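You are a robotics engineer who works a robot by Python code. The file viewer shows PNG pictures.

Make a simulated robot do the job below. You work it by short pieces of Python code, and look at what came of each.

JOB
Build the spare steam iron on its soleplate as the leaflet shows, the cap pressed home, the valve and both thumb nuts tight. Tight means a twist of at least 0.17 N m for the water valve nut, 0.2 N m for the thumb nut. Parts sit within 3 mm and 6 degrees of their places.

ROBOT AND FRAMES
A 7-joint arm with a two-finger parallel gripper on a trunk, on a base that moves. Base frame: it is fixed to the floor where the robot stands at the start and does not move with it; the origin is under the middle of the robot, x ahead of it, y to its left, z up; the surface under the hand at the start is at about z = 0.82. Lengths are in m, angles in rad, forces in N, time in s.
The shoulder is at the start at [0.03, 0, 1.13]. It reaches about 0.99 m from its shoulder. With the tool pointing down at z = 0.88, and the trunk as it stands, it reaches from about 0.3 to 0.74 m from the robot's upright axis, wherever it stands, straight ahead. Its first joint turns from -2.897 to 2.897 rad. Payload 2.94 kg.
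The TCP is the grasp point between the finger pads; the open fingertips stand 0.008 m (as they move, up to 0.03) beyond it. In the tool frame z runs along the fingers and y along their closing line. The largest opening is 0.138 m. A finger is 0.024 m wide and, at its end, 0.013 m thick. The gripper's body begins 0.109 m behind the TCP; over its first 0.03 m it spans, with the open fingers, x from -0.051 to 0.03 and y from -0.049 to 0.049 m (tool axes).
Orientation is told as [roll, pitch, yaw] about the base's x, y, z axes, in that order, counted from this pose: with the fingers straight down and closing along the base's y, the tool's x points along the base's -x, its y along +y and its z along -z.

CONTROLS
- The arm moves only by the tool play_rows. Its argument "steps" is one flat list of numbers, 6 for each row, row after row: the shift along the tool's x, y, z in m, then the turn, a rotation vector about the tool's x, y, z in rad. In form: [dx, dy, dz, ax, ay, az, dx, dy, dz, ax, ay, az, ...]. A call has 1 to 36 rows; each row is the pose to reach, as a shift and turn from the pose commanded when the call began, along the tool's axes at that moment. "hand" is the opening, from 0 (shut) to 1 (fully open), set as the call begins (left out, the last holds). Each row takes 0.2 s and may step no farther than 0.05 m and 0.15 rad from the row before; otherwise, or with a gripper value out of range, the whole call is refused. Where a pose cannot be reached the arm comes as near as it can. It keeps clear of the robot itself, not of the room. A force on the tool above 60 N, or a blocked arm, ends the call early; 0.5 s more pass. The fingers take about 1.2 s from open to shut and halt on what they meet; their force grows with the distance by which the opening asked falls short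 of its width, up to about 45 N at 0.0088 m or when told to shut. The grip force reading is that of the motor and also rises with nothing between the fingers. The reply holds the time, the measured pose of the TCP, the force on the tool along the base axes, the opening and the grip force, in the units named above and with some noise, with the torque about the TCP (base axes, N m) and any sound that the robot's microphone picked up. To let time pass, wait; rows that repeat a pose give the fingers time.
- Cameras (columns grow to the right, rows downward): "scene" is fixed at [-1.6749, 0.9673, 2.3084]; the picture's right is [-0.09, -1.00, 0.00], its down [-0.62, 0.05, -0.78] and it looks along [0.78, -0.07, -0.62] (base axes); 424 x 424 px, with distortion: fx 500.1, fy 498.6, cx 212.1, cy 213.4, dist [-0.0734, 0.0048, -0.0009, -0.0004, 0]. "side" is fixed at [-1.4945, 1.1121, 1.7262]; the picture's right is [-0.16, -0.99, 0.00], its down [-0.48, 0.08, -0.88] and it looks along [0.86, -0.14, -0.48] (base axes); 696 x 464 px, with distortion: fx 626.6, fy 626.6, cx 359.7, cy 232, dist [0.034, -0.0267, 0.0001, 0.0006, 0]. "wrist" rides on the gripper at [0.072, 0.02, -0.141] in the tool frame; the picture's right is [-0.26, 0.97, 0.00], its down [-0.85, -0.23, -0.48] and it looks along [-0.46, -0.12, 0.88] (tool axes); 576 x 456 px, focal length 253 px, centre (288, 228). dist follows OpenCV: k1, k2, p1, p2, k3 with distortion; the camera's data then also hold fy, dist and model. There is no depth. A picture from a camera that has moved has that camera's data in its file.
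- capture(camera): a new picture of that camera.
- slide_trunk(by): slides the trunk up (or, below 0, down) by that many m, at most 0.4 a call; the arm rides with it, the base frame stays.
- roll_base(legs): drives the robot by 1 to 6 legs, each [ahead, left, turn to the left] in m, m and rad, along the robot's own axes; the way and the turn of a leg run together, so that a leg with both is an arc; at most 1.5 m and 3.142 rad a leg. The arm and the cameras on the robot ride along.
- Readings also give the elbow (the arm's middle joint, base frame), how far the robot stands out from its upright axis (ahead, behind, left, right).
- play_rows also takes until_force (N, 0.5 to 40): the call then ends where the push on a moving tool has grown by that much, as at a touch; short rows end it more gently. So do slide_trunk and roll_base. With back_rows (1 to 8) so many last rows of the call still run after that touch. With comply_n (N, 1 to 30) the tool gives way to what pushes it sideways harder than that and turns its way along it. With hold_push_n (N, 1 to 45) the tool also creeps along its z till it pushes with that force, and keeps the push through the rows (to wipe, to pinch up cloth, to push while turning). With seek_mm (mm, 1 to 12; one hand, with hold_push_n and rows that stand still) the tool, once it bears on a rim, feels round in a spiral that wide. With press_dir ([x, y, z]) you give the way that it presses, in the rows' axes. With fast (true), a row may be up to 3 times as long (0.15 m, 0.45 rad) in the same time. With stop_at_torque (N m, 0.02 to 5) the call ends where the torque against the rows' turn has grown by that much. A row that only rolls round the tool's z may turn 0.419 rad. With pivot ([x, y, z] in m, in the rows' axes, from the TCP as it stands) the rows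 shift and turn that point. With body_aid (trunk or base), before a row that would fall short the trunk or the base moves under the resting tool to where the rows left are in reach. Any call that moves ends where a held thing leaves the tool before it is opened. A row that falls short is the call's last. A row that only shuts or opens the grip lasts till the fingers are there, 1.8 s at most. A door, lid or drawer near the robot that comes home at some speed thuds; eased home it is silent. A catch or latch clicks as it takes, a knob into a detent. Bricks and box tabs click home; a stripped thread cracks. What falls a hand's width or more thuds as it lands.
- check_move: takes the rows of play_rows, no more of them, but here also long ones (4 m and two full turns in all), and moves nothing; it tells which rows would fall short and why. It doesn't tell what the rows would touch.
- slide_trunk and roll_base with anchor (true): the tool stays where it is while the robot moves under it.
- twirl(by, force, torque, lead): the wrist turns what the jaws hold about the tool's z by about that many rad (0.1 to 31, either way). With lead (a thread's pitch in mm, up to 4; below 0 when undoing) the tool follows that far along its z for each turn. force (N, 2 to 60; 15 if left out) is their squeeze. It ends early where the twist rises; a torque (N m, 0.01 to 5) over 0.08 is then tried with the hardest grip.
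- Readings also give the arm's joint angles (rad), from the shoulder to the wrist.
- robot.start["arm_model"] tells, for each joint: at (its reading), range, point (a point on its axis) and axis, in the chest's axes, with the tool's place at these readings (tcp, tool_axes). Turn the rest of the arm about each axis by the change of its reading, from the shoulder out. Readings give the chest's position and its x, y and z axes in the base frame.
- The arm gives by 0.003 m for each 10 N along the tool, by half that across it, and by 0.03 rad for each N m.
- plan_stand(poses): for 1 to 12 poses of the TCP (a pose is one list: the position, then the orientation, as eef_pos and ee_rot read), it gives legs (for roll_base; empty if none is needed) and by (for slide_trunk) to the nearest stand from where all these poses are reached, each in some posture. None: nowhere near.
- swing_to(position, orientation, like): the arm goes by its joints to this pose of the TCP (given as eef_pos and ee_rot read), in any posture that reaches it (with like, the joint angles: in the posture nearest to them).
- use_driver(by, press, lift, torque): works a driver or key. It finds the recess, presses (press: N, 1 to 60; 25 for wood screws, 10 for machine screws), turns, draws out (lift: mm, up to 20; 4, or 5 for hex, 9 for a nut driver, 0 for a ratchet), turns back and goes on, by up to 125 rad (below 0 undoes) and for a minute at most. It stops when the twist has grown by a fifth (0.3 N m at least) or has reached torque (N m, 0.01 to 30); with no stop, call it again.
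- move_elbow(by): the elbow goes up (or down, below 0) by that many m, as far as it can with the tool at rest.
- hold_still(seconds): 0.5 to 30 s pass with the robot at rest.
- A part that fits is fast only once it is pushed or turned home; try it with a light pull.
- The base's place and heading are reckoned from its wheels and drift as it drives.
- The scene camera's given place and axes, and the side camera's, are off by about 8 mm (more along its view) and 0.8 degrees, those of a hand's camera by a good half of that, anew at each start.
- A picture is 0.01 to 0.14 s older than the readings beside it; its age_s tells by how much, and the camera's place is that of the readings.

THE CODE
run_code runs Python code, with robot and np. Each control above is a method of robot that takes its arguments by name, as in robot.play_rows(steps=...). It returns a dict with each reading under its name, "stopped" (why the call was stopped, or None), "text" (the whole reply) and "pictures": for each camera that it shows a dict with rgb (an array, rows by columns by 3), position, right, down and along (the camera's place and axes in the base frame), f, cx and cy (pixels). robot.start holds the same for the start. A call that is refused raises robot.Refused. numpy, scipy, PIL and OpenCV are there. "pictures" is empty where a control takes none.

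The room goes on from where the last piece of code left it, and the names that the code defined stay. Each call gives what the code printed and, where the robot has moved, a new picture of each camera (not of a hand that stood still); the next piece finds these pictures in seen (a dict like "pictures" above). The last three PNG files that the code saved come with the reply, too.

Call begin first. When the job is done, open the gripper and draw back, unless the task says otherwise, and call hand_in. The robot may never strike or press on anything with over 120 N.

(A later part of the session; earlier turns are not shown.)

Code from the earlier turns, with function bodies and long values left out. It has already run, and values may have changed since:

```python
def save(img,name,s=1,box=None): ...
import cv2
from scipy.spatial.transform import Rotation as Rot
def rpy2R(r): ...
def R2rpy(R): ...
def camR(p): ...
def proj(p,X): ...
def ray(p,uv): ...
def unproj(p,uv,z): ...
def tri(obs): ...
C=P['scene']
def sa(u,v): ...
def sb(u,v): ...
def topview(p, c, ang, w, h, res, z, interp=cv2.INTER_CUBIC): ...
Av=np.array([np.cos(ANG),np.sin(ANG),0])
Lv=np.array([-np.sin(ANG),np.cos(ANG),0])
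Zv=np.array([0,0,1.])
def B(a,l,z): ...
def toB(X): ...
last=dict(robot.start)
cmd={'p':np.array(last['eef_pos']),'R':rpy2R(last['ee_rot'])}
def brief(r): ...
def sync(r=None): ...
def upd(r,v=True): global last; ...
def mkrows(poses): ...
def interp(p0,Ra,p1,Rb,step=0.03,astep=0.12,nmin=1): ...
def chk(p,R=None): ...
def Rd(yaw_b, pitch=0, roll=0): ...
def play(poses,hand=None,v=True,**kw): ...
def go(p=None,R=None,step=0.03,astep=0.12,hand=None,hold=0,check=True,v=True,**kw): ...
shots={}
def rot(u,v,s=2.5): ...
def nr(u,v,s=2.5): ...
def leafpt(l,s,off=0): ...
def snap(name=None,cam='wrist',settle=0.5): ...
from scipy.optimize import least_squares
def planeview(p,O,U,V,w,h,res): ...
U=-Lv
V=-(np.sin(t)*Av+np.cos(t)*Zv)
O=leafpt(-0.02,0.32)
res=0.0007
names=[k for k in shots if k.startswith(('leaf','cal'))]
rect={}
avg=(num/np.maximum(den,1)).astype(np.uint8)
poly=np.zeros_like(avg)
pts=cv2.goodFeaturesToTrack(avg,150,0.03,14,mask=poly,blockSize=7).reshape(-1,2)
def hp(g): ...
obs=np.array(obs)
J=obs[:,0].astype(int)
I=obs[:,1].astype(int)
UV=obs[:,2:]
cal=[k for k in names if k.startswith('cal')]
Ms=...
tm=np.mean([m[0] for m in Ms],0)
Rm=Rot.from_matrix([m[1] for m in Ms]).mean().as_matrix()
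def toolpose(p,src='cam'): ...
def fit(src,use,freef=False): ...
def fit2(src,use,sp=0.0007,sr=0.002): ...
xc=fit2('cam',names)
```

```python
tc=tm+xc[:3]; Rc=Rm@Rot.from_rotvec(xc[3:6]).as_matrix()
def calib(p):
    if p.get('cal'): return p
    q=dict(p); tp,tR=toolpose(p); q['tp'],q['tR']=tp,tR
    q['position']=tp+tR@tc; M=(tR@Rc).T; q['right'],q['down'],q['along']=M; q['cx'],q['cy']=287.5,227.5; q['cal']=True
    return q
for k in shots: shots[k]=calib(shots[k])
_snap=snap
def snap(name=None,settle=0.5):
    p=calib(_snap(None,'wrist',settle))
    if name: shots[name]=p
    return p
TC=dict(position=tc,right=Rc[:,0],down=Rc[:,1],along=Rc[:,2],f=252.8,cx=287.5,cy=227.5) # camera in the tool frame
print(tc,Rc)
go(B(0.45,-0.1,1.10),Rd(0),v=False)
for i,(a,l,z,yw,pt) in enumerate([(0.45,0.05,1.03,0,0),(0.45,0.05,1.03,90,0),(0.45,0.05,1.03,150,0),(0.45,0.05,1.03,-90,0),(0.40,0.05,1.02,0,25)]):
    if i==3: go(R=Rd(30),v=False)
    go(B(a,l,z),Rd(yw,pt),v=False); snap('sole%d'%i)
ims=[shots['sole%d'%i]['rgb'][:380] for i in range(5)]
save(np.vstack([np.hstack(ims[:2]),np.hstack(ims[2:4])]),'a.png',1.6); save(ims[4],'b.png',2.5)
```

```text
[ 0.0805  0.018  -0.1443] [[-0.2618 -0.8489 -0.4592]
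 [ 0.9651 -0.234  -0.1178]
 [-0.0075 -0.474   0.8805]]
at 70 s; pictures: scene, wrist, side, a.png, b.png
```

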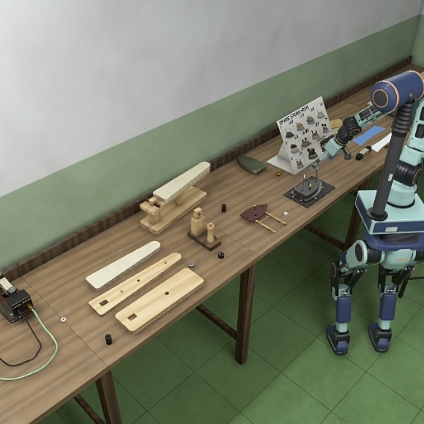

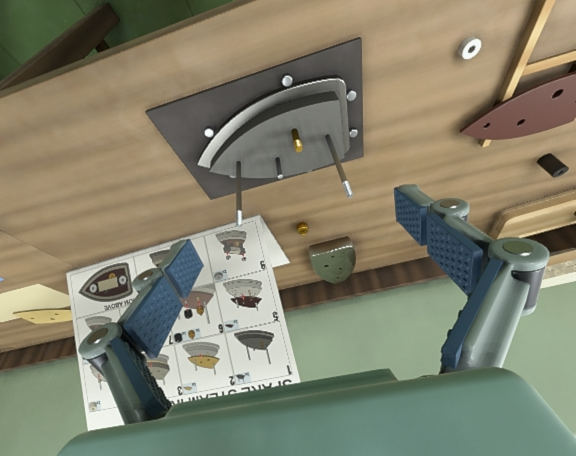

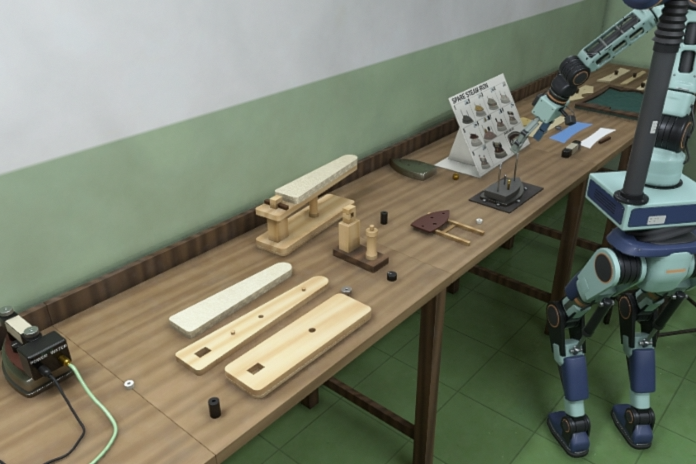

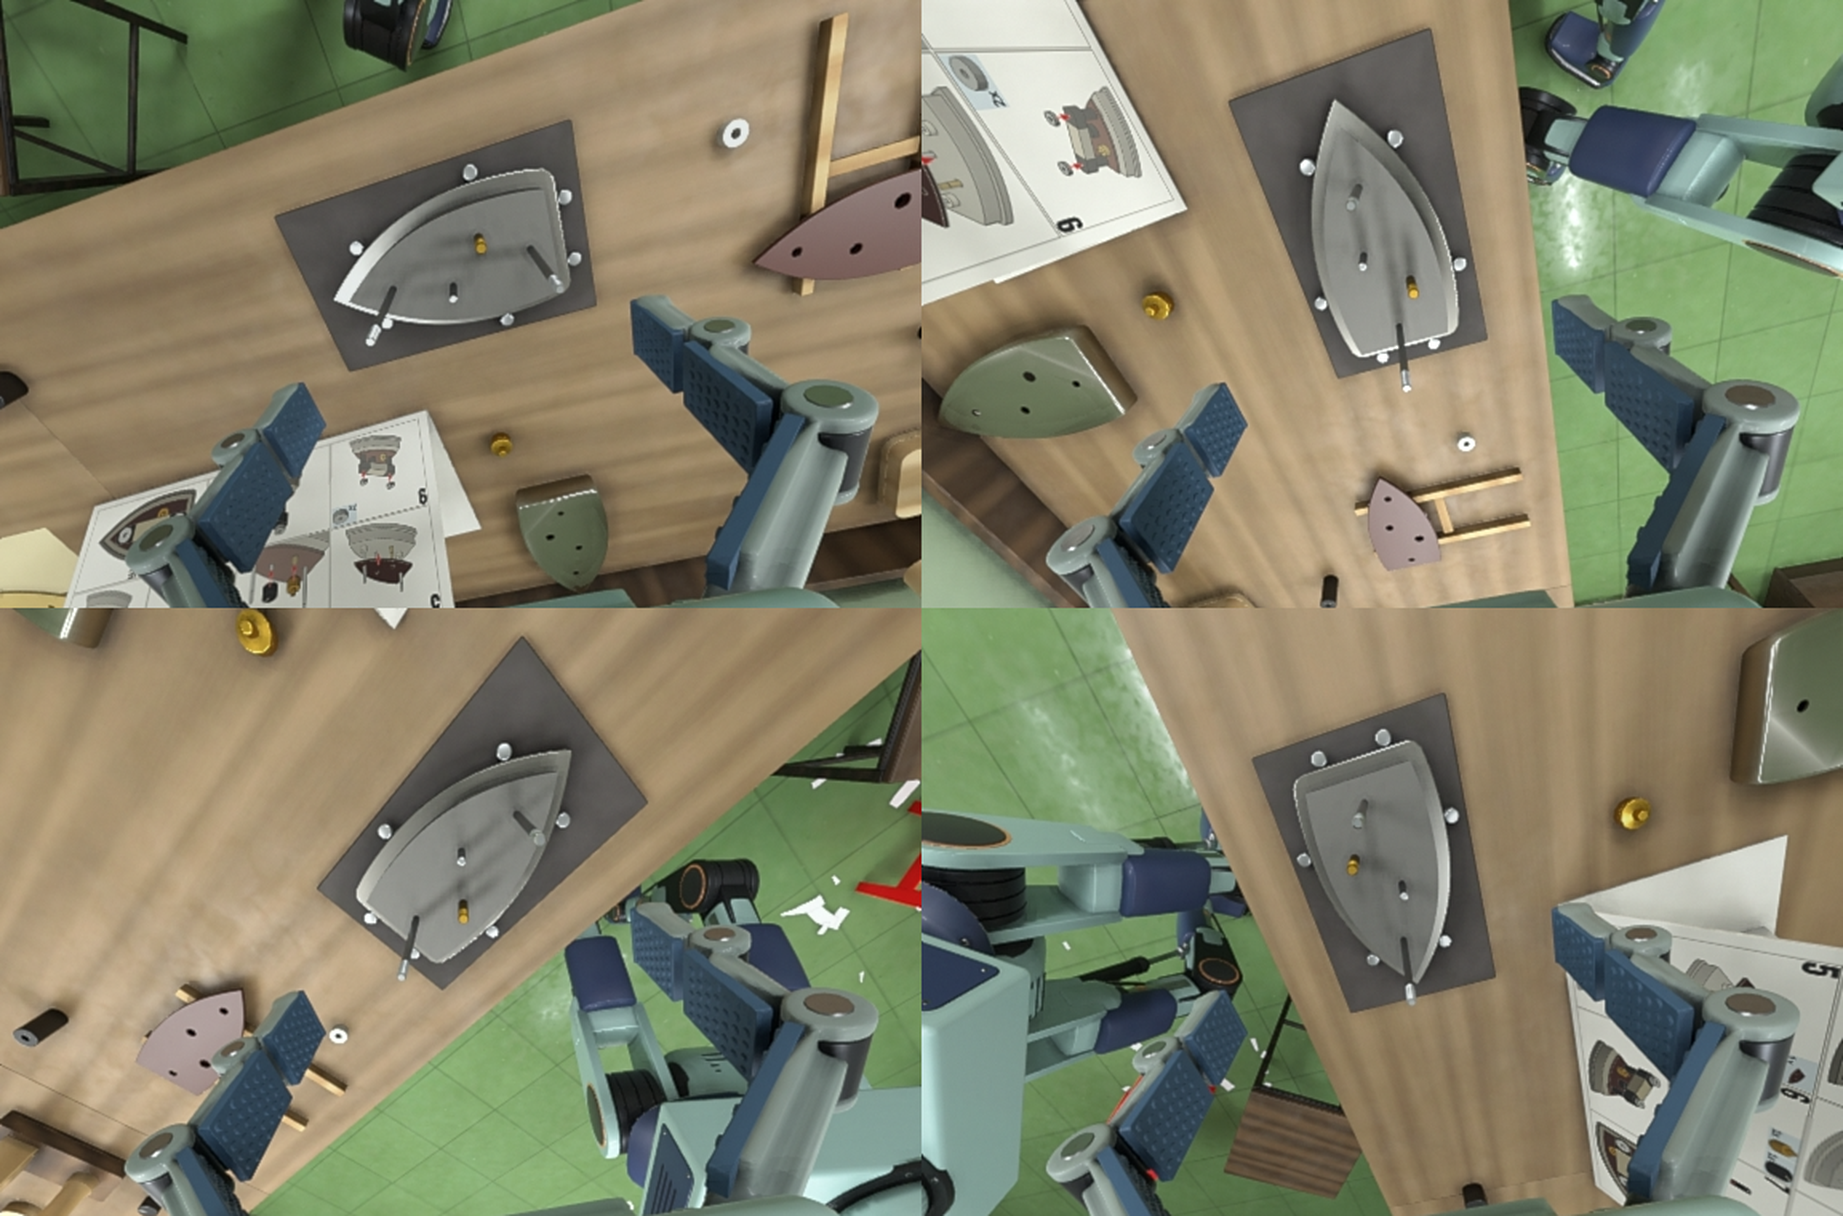

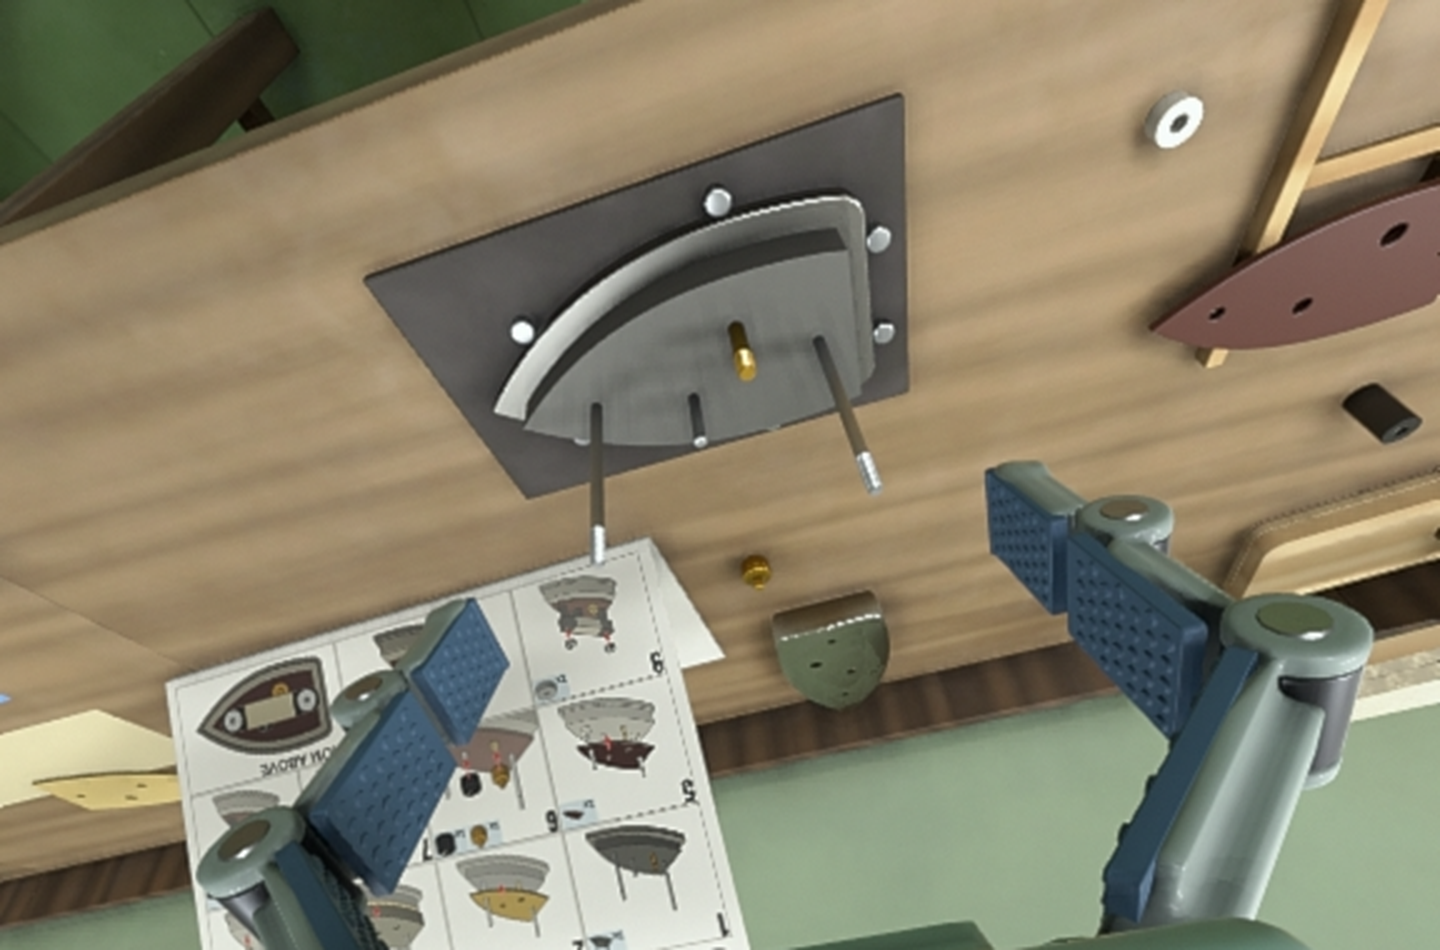

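```python
def qq(i,u,v): return (shots['sole%d'%i],((u-(i%2)*921.6)/1.6-0.2,(v-(i//2)*608)/1.6-0.2)) if i<4 else (shots['sole4'],(u/2.5-0.3,v/2.5-0.3))
F={'rodN':[(0,371,341),(1,1351,204),(2,538,837),(3,1411,998),(4,598,558)],
'rodH':[(0,560,286),(1,1406,386),(2,402,975),(3,1357,822),(4,874,487)],
'rodNb':[(0,393,289),(1,1358,187),(2,517,815),(3,1404,940),(4,596,407)],
'rodHb':[(0,531,250),(1,1400,327),(2,415,918),(3,1364,805),(4,819,341)],
'brass':[(0,481,249),(1,1413,293),(2,462,917),(3,1352,870),(4,747,373)],
'stem':[(0,453,297),(1,1362,266),(2,461,860),(3,1404,895),(4,700,442)],
'pin1':[(0,356,247),(1,1395,138),(2,563,821),(3,1372,960),(4,521,331)],
'pin2':[(0,470,172),(1,1459,263),(2,493,932),(3,1303,860),(4,718,201)],
'pin3':[(0,565,197),(1,1434,344),(3,1318,759),(4,879,239)],
'pin4':[(0,575,259),(1,1382,357),(2,370,918),(3,1382,737),(4,884,333)],
'pin5':[(0,507,320),(1,1320,304),(2,385,832),(3,1452,816)],
'pin6':[(0,387,323),(1,1307,167),(2,503,751),(3,1445,941)],
'mat1':[(0,275,216),(1,1431,29),(2,648,802),(3,1350,1013),(4,365,278)],
'mat2':[(0,570,121),(1,1487,339),(2,443,990),(3,1253,759),(4,902,94)],
'mat3':[(0,597,306),(1,1339,378),(2,318,888),(3,1445,694),(4,909,391)],
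'mat4':[(0,350,370),(1,1229,100),(2,522,636),(3,1495,976),(4,528,498)],
'spacer':[(0,736,133),(1,1466,444),(2,339,1036),(4,1179,123)],
'valve':[(0,502,448),(1,1153,308),(2,250,630),(3,1638,816)],
'cover_n':[(0,796,252),(1,1383,499),(2,224,1011),(4,1216,313)],
'cover_s':[(0,856,248),(1,1388,527),(2,193,1032),(4,1302,305)],
'cover_v':[(0,902,200),(1,1419,538),(2,206,1064),(4,1394,234)],
'cover_h':[(1,1411,559),(2,173,1073)],
'shell_h':[(0,561,513),(1,1075,384),(3,1802,706)],
'shell_v':[(0,550,537),(1,1029,376),(4,816,665)],
'shell_s':[(0,578,547),(1,1025,410),(4,851,671)],
'shell_n':[(0,574,572),(1,976,412),(4,845,694)],
}
M={}
for n,o in F.items():
    X,e=tri([qq(*a) for a in o]); M[n]=X; print(n,toB(X),np.abs(e).max())
```

```text
rodN [ 0.4534 -0.0086  0.9538] 1.3
rodH [0.4507 0.1039 0.9554] 0.7
rodNb [ 0.4529 -0.0087  0.8583] 1.1
rodHb [0.451  0.1036 0.8595] 1.3
brass [0.4331 0.0672 0.8915] 0.9
stem [0.4632 0.0389 0.8898] 0.8
pin1 [ 0.4181 -0.032   0.8328] 0.7
pin2 [0.3883 0.0727 0.8332] 0.8
pin3 [0.4251 0.1402 0.8331] 0.8
pin4 [0.4754 0.1413 0.833 ] 0.7
pin5 [0.5136 0.0742 0.8369] 0.9
pin6 [ 0.4882 -0.0308  0.8343] 0.7
mat1 [ 0.3784 -0.0889  0.8238] 1.1
mat2 [0.3748 0.1535 0.8242] 1.5
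mat3 [0.5251 0.1561 0.8252] 1.3
mat4 [ 0.5297 -0.0868  0.8225] 0.7
spacer [0.4152 0.2697 0.8302] 0.6
valve [0.6535 0.038  0.8409] 1.4
cover_n [0.5191 0.3196 0.8358] 2.0
cover_s [0.5274 0.3656 0.8372] 0.9
cover_v [0.4962 0.3932 0.8385] 0.9
cover_h [0.5148 0.426  0.8413] 0.3
shell_h [0.7557 0.0833 0.8496] 0.5
shell_v [0.7936 0.0654 0.8474] 0.5
shell_s [0.8204 0.0958 0.8482] 0.9
shell_n [0.8666 0.0854 0.8486] 1.2
at 70 s; pictures: none, as the robot has not moved
```

```python
go(B(0.45,-0.22,1.0),Rd(0),v=False)
def grip(w,n=2,v=True):
    h=min(1,max(0,w/0.138))
    return play([(cmd['p'],cmd['R'])]*n,hand=h,v=v)
ims=[]
for i,w in enumerate([0.138,0.11,0.09,0.06,0.03,0.0]):
    r=grip(w,v=False); p=snap('g%d'%i); print(w,p['gap'],last['grip_force'],toB(p['tp']))
    im=cv2.resize(p['rgb'][120:340,130:490],None,fx=2.5,fy=2.5,interpolation=cv2.INTER_CUBIC)
    for sy in (-1,1):
        for z in (0,0.01,0.02,0.03):
            a,b=((proj(TC,[(x,sy*p['gap']/2,z) for x in (-0.012,0.012)])-(130,120)+0.5)*2.5-0.5)
            cv2.line(im,tuple(np.round(a*16).astype(int)),tuple(np.round(b*16).astype(int)),(255,0,0) if z==0 else (255,255,0),1,cv2.LINE_AA,4)
    ims.append(im)
save(np.vstack([np.hstack(ims[i:i+2]) for i in (0,2,4)]),'a.png')
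```

```text
0.138 0.1382 0.0 [ 0.4524 -0.2195  1.0016]
0.11 0.1098 0.2 [ 0.4517 -0.2192  1.0019]
0.09 0.0899 0.0 [ 0.4517 -0.2192  1.0019]
0.06 0.0601 0.3 [ 0.4517 -0.2192  1.0019]
0.03 0.0297 0.0 [ 0.4517 -0.2192  1.0019]
0.0 0.0001 35.1 [ 0.4517 -0.2192  1.0019]
at 81 s; pictures: scene, wrist, side, a.png
```

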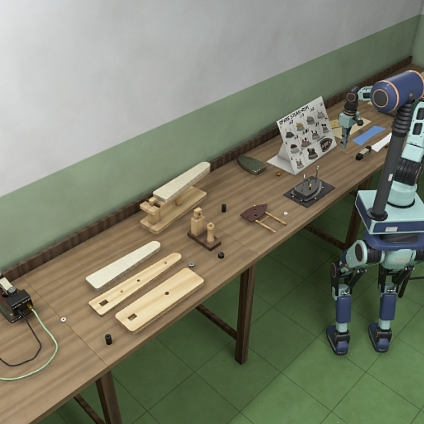

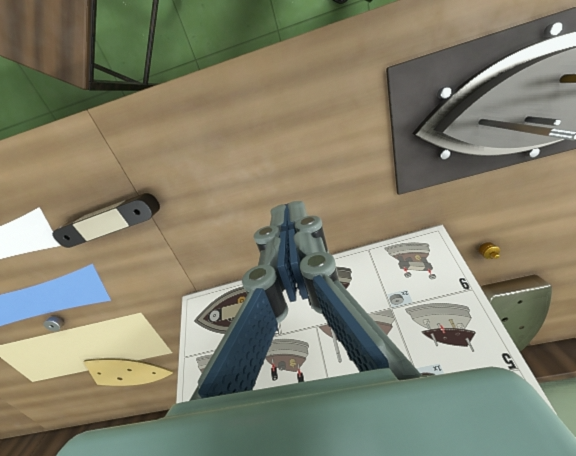

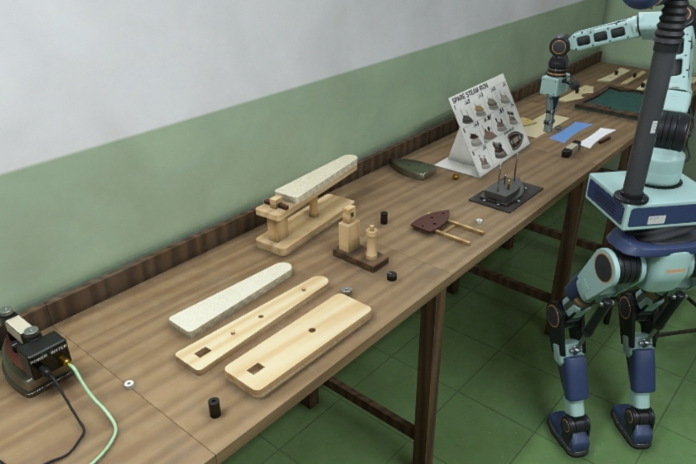

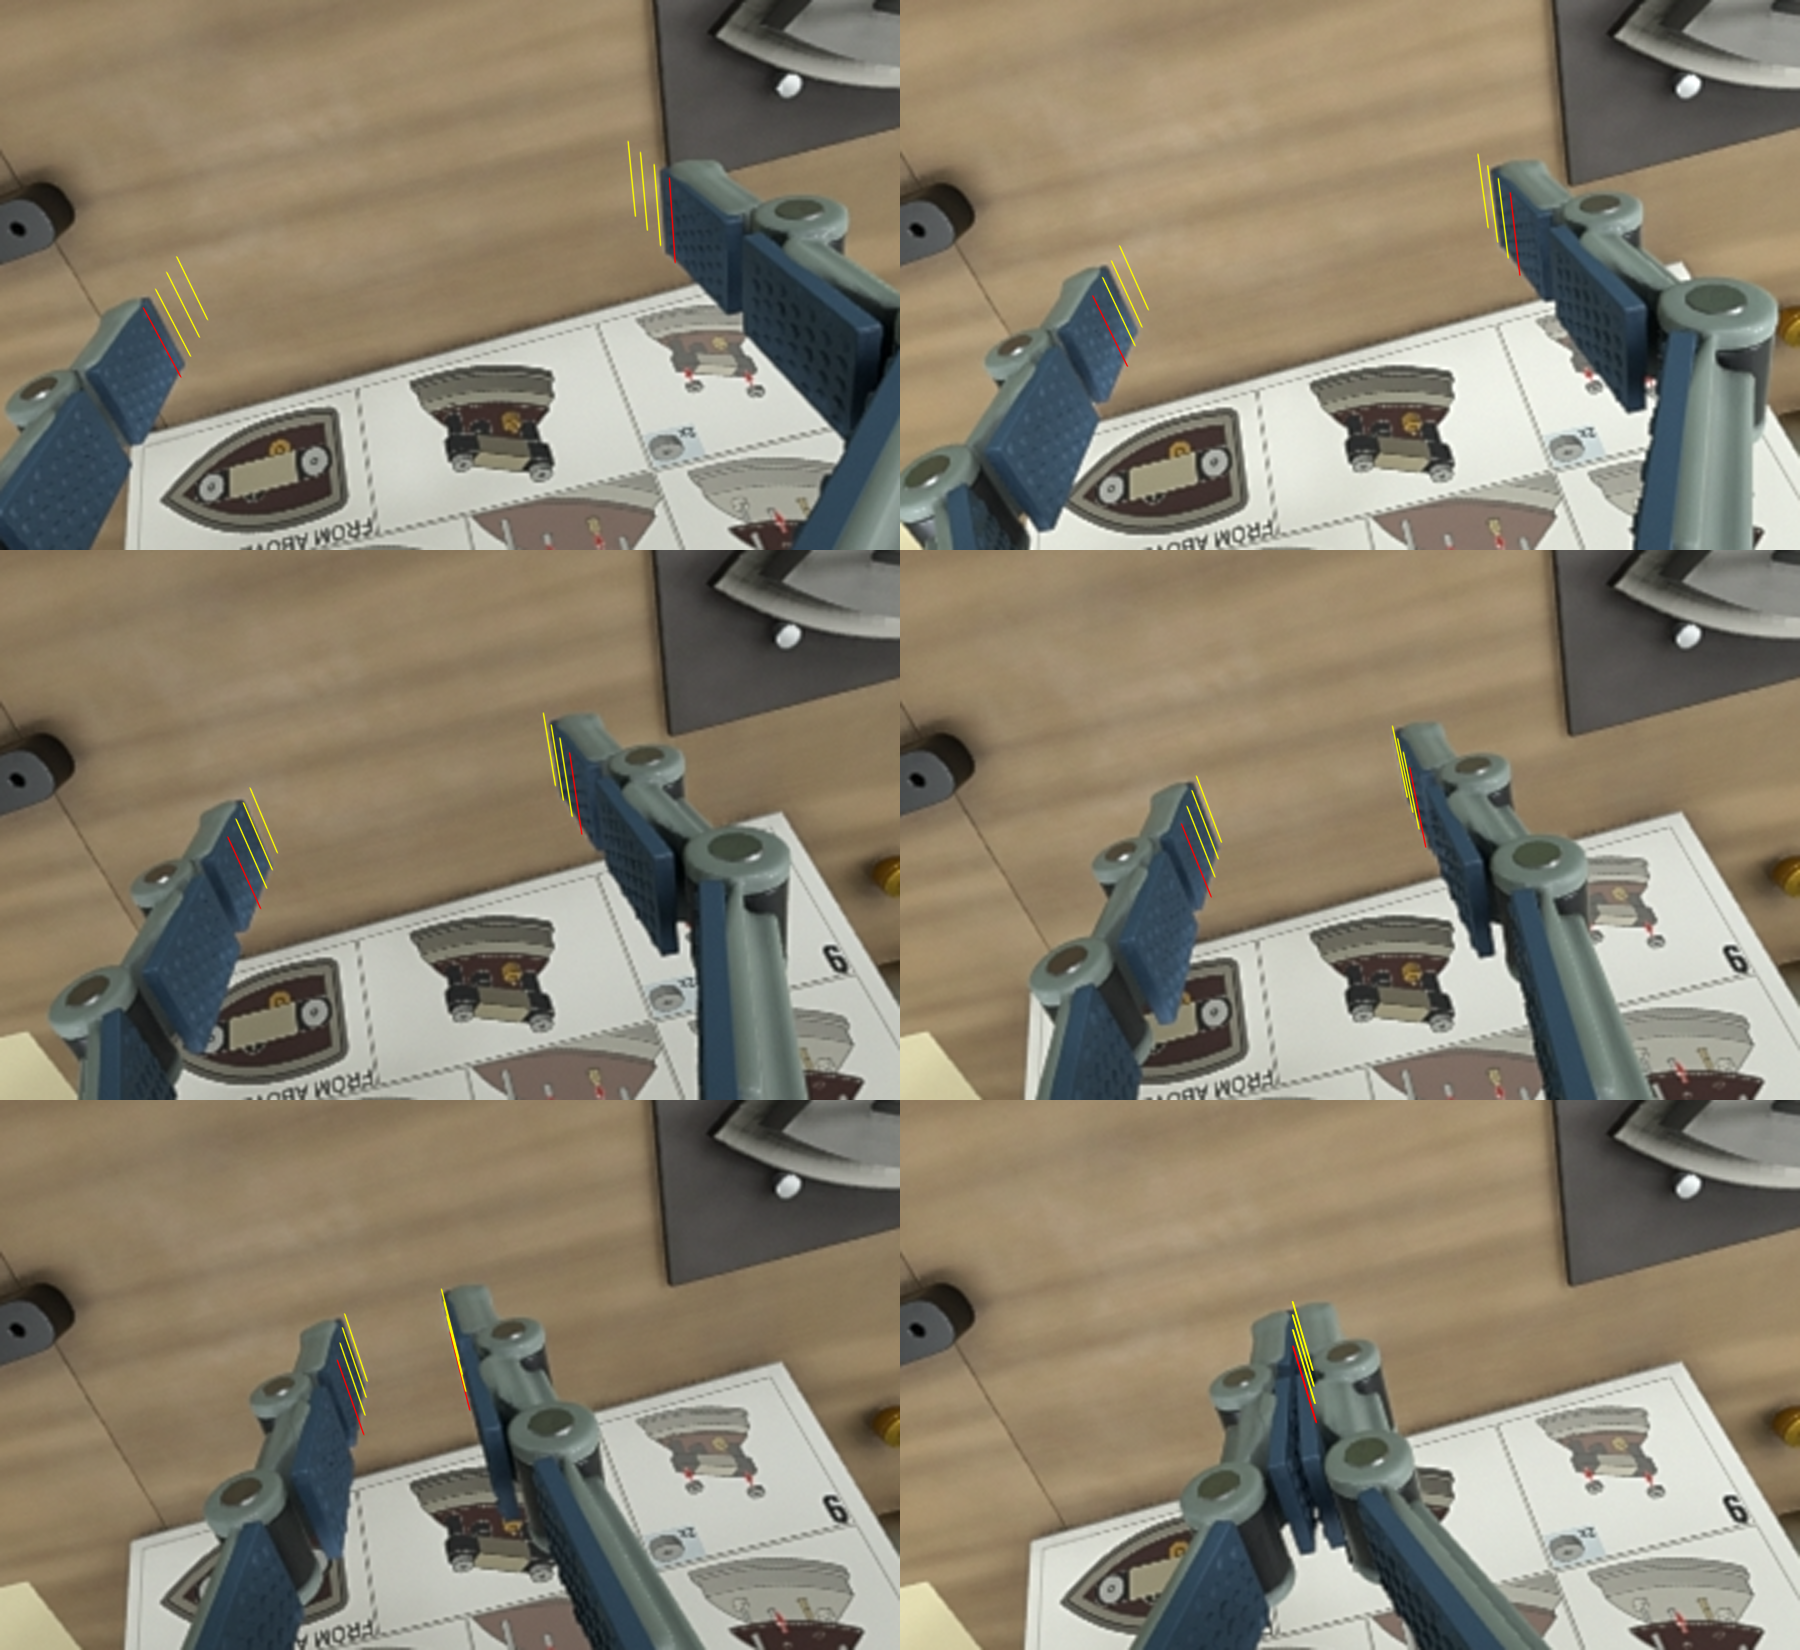

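```python
go(B(0.50,-0.15,1.02),Rd(0),hand=1,v=False)
go(B(0.505,0.0,1.02),v=False)
go(B(0.505,0.0,0.92),step=0.015,until_force=5); snap('rod0')
go(B(0.505,0.08,0.92),step=0.015,until_force=5); snap('rod1')
go(B(0.505,0.08,1.02),v=False)
def crop(p,X,half=25,s=8,pts=None):
    c=proj(p,X); u0,v0=int(round(c[0]))-half,int(round(c[1]))-half
    Mx=np.array([[s,0,-(u0-0.5)*s-0.5],[0,s,-(v0-0.5)*s-0.5]],float)
    im=cv2.warpAffine(p['rgb'],Mx,(2*half*s,2*half*s),flags=cv2.INTER_CUBIC)
    if pts is not None:
        for Pl in pts:
            q=proj(p,np.atleast_2d(Pl))*s+Mx[:,2]
            if len(q)==1: cv2.drawMarker(im,tuple(np.round(q[0]).astype(int)),(255,0,0),cv2.MARKER_CROSS,9,1)
            else: cv2.polylines(im,[np.round(q*16).astype(np.int32)],False,(255,0,0),1,cv2.LINE_AA,4)
    return im
def circ(X,r,n=Zv,k=48):
    n=np.array(n,float);a=np.cross(n,[0.3,0.9,0.1]);a/=np.linalg.norm(a);b=np.cross(n,a);t=np.linspace(0,2*np.pi,k+1)[:,None]
    return X+r*(np.cos(t)*a+np.sin(t)*b)
save(np.hstack([shots['rod0']['rgb'],shots['rod1']['rgb']]),'a.png',1.6)
save(np.vstack([np.hstack([crop(shots[k],M[n],25,8,[M[n]]) for n in ('rodN','rodH','brass','stem')]) for k in ('rod0','rod1')]),'b.png')
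```

```text
t=88.2 B [0.5068 0.0018 0.9215] rpy [ 0.004 -0.001  0.697] F [-0.6, -0.8, 1.1] M [0.05, -0.01, 0.02] gap 0.1381 gf 0.1 stop: None
   > joints allow a turn about the tool's z of: [3.84, -3.84]
t=92.4 B [0.5073 0.0814 0.921 ] rpy [ 0.002 -0.001  0.697] F [-0.5, 0.8, 0.1] M [0.02, 0.0, -0.03] gap 0.1381 gf 0.1 stop: None
   > joints allow a turn about the tool's z of: [3.665, -4.014]
at 94 s; pictures: scene, wrist, side, a.png, b.png
```

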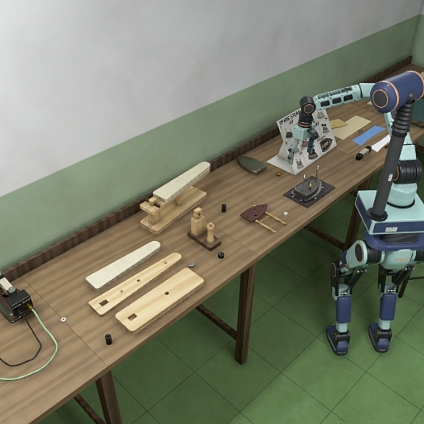

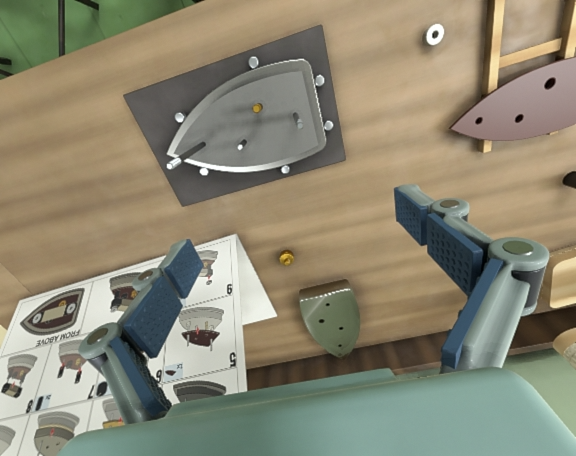

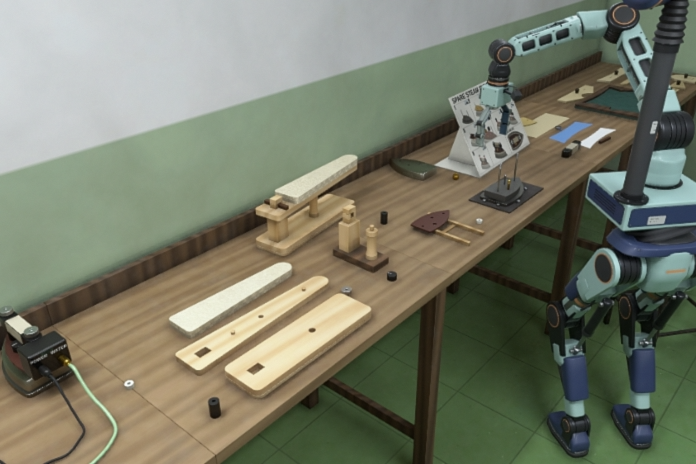

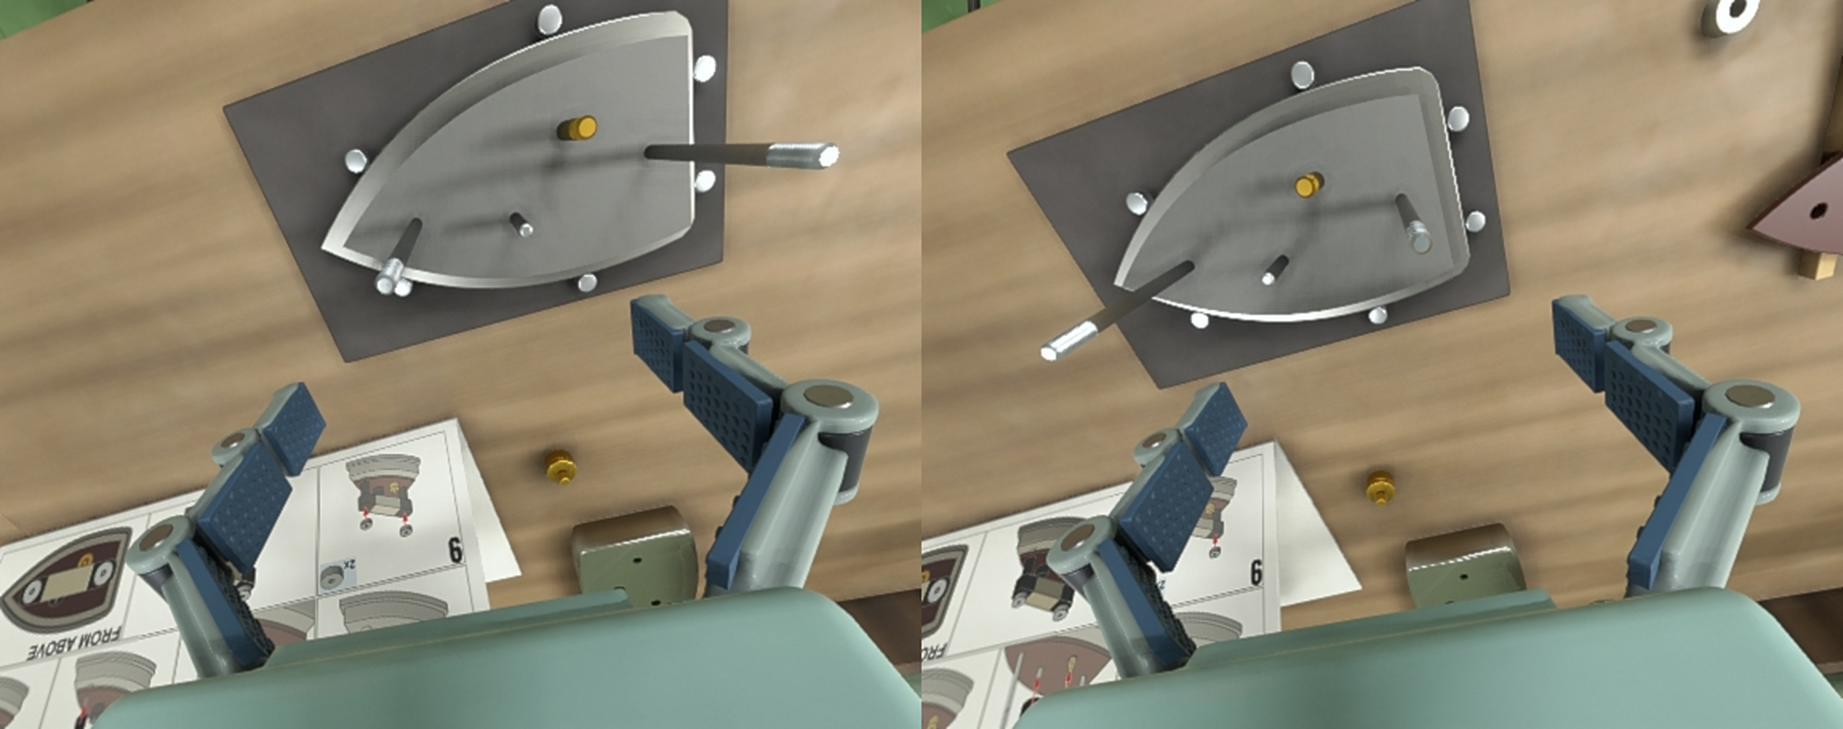

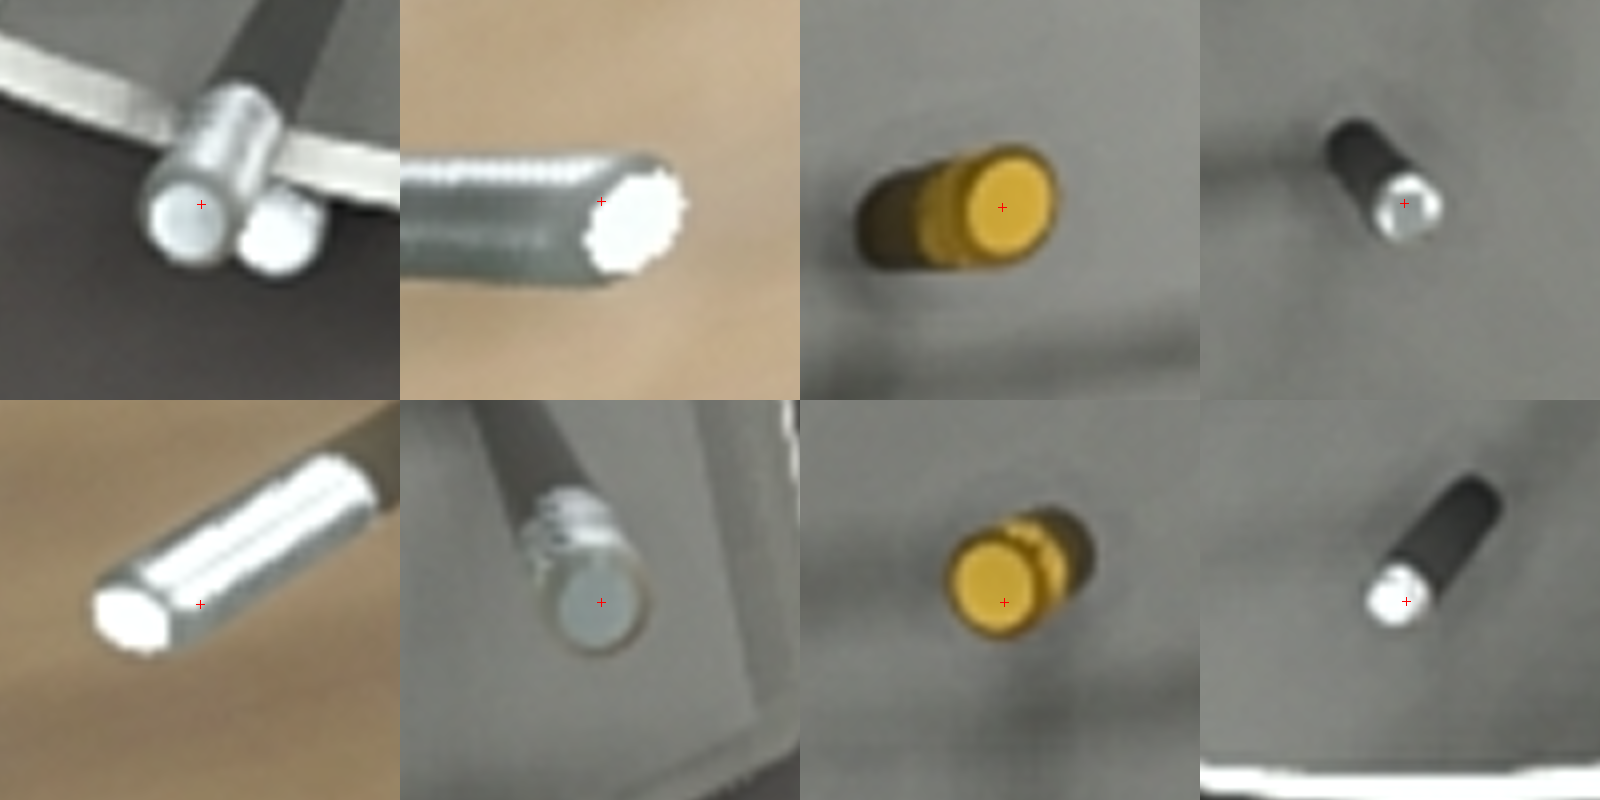

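```python
go(B(0.42,-0.2,1.15),Rd(-45),v=False)
go(B(0.25,-0.42,1.2),Rd(-100,10),v=False); p=snap('floor0')
go(B(0.05,-0.50,1.2),Rd(-100,10),v=False); p=snap('floor1')
save(np.hstack([shots['floor0']['rgb'],shots['floor1']['rgb']]),'a.png',1.6)
def gridtop(p,a0,a1,l0,l1,res,z,g=0.1):
    im,_=planeview(p,B(a1,l1,z),-Lv,-Av,l1-l0,a1-a0,res); im=im.copy()
    if g:
        for a in np.arange(np.ceil(a0/g)*g,a1,g):
            y=int(round((a1-a)/res)); cv2.line(im,(0,y),(8,y),(255,255,0)); cv2.putText(im,'%.2f'%a,(10,y+4),0,0.4,(255,255,0))
        for l in np.arange(np.ceil(l0/g)*g,l1,g):
            x=int(round((l1-l)/res)); cv2.line(im,(x,0),(x,8),(255,255,0)); cv2.putText(im,'%.2f'%l,(x-15,20),0,0.4,(255,255,0))
    return im
save(np.hstack([gridtop(shots[k],-1,1,-1.8,0.4,0.003,0,0.2) for k in ('floor0','floor1')]),'b.png')
for uv in [(241,362),(346,249)]: print(toB(unproj(C,uv,0)))
```

```text
[0.3646 0.572  0.    ]
[ 0.4698 -0.6069  0.    ]
at 102 s; pictures: scene, wrist, side, a.png, b.png
```

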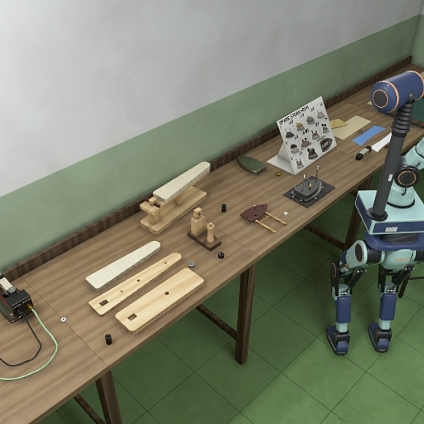

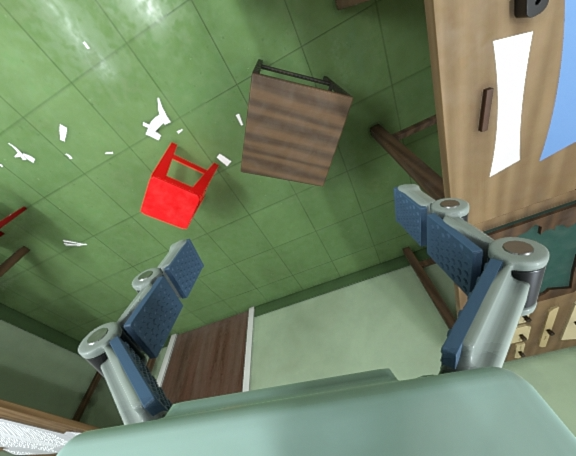

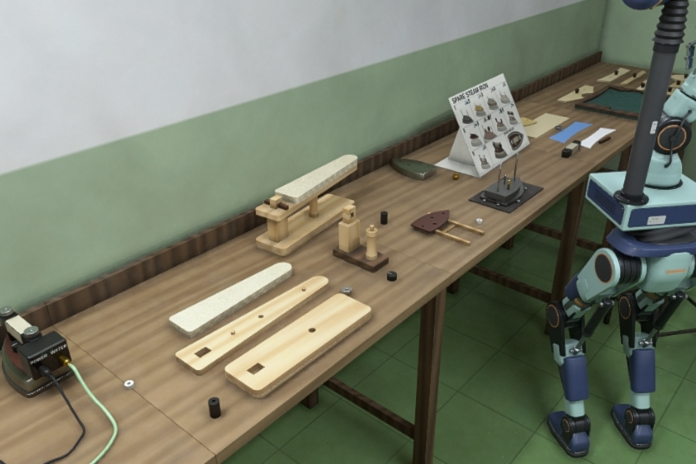

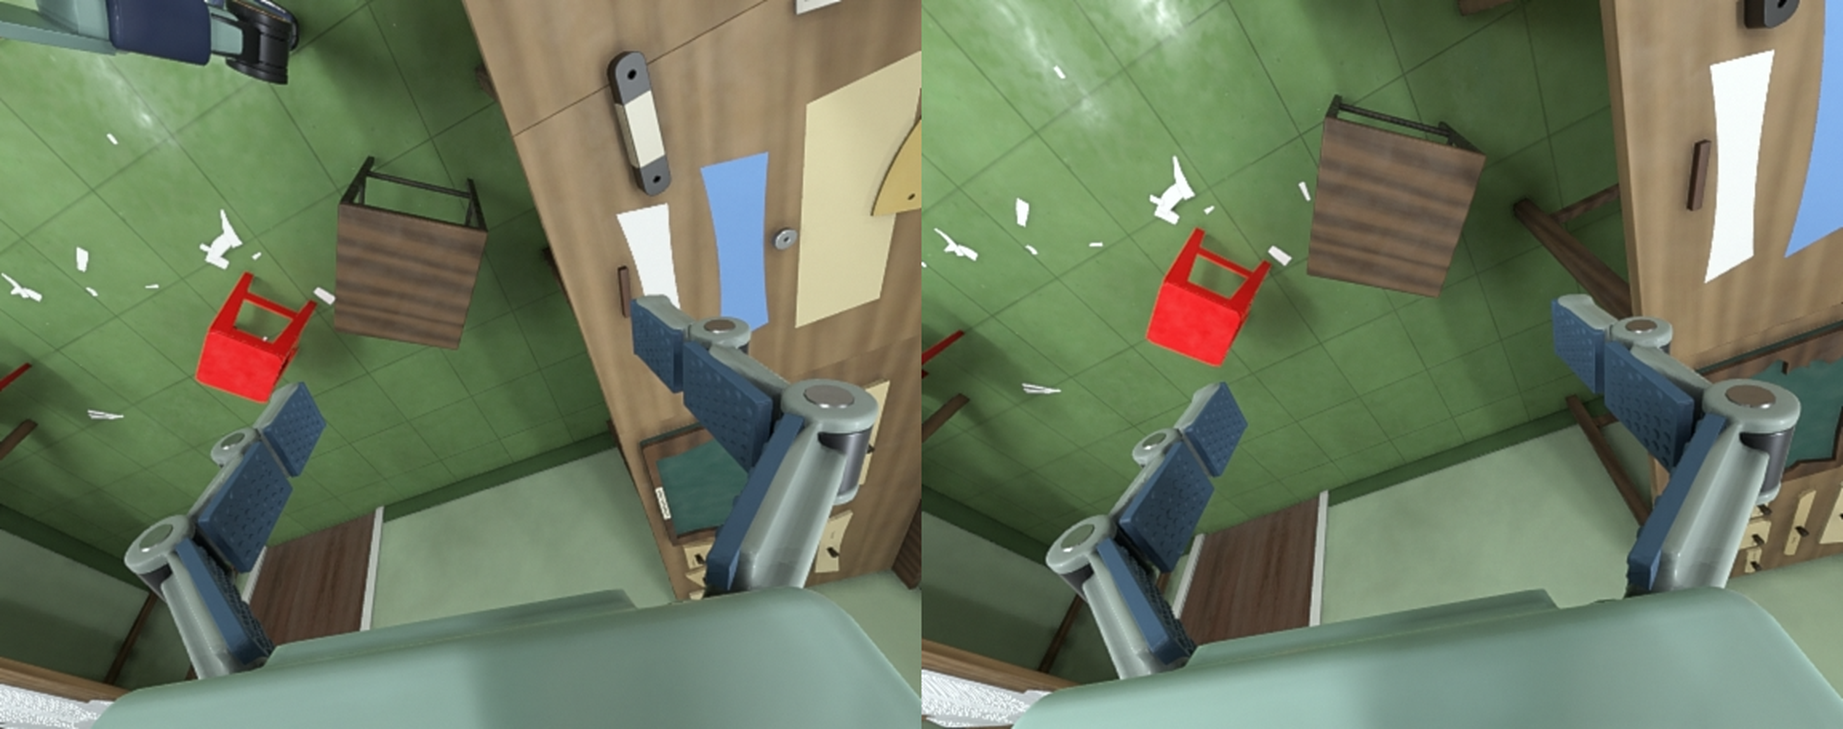

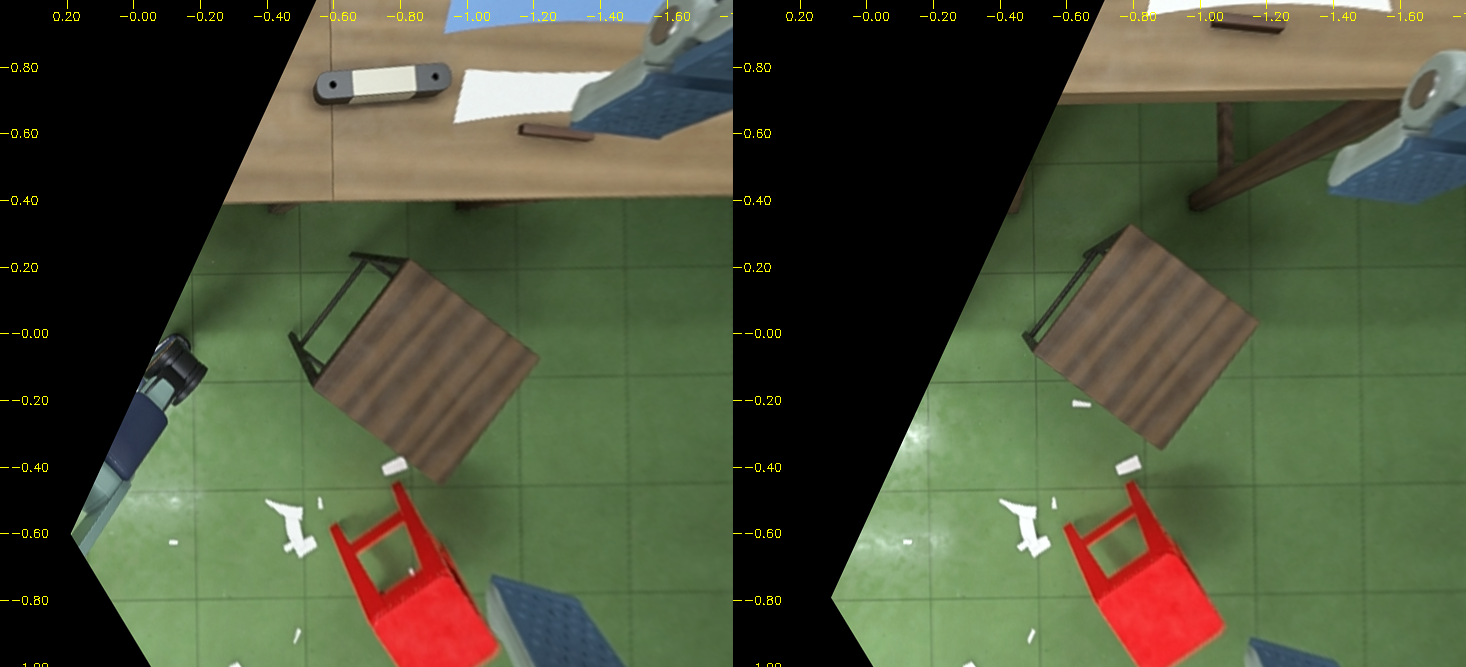

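```python
print(last['stands out'],last['elbow'])
f0,f1=shots['floor0'],shots['floor1']
def h16(i,u,v): return ((u-i*921.6)/1.6-0.2,v/1.6-0.2)
for a,b in [((339,204),(1325,118)),((487,231),(1486,156)),((459,348),(1438,296)),((334,329),(1307,272)),((370,158),(1337,97)),((472,180),(1443,123))]:
    X,e=tri([(f0,h16(0,*a)),(f1,h16(1,*b))]); print(toB(X),e)
go(B(0.35,-0.45,1.1),Rd(-50,10),v=False)
go(B(0.55,-0.55,1.03),Rd(-35,22),v=False); snap('gk0')
go(B(0.50,-0.60,1.0),Rd(-10,22),v=False); snap('gk1')
save(np.hstack([shots['gk0']['rgb'],shots['gk1']['rgb']]),'a.png',1.6)
save(np.hstack([gridtop(shots[k],0.5,0.92,-0.9,-0.44,0.0005,0.823,0.05) for k in ('gk0','gk1')]),'b.png')
```

```text
[0.439, 0.283, 0.286, 0.402] [0.0163, -0.1612, 1.4559]
[-0.0074 -0.4658  0.4594] [array([0.3, 0.2]), array([-0.3, -0.3])]
[ 0.2469 -0.6565  0.4516] [array([0.5, 0.6]), array([-0.5, -0.7])]
[ 0.055  -0.9157  0.4457] [array([-0.2, -0.2]), array([0.2, 0.2])]
[-0.193  -0.7096  0.4668] [array([0.2, 0.2]), array([-0.2, -0.2])]
[-0.0039 -0.4709 -0.0019] [array([0.2, 0.2]), array([-0.2, -0.3])]
[ 0.2435 -0.6597 -0.0192] [array([-0.2, -0.2]), array([0.2, 0.2])]
at 109 s; pictures: scene, wrist, side, a.png, b.png
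```

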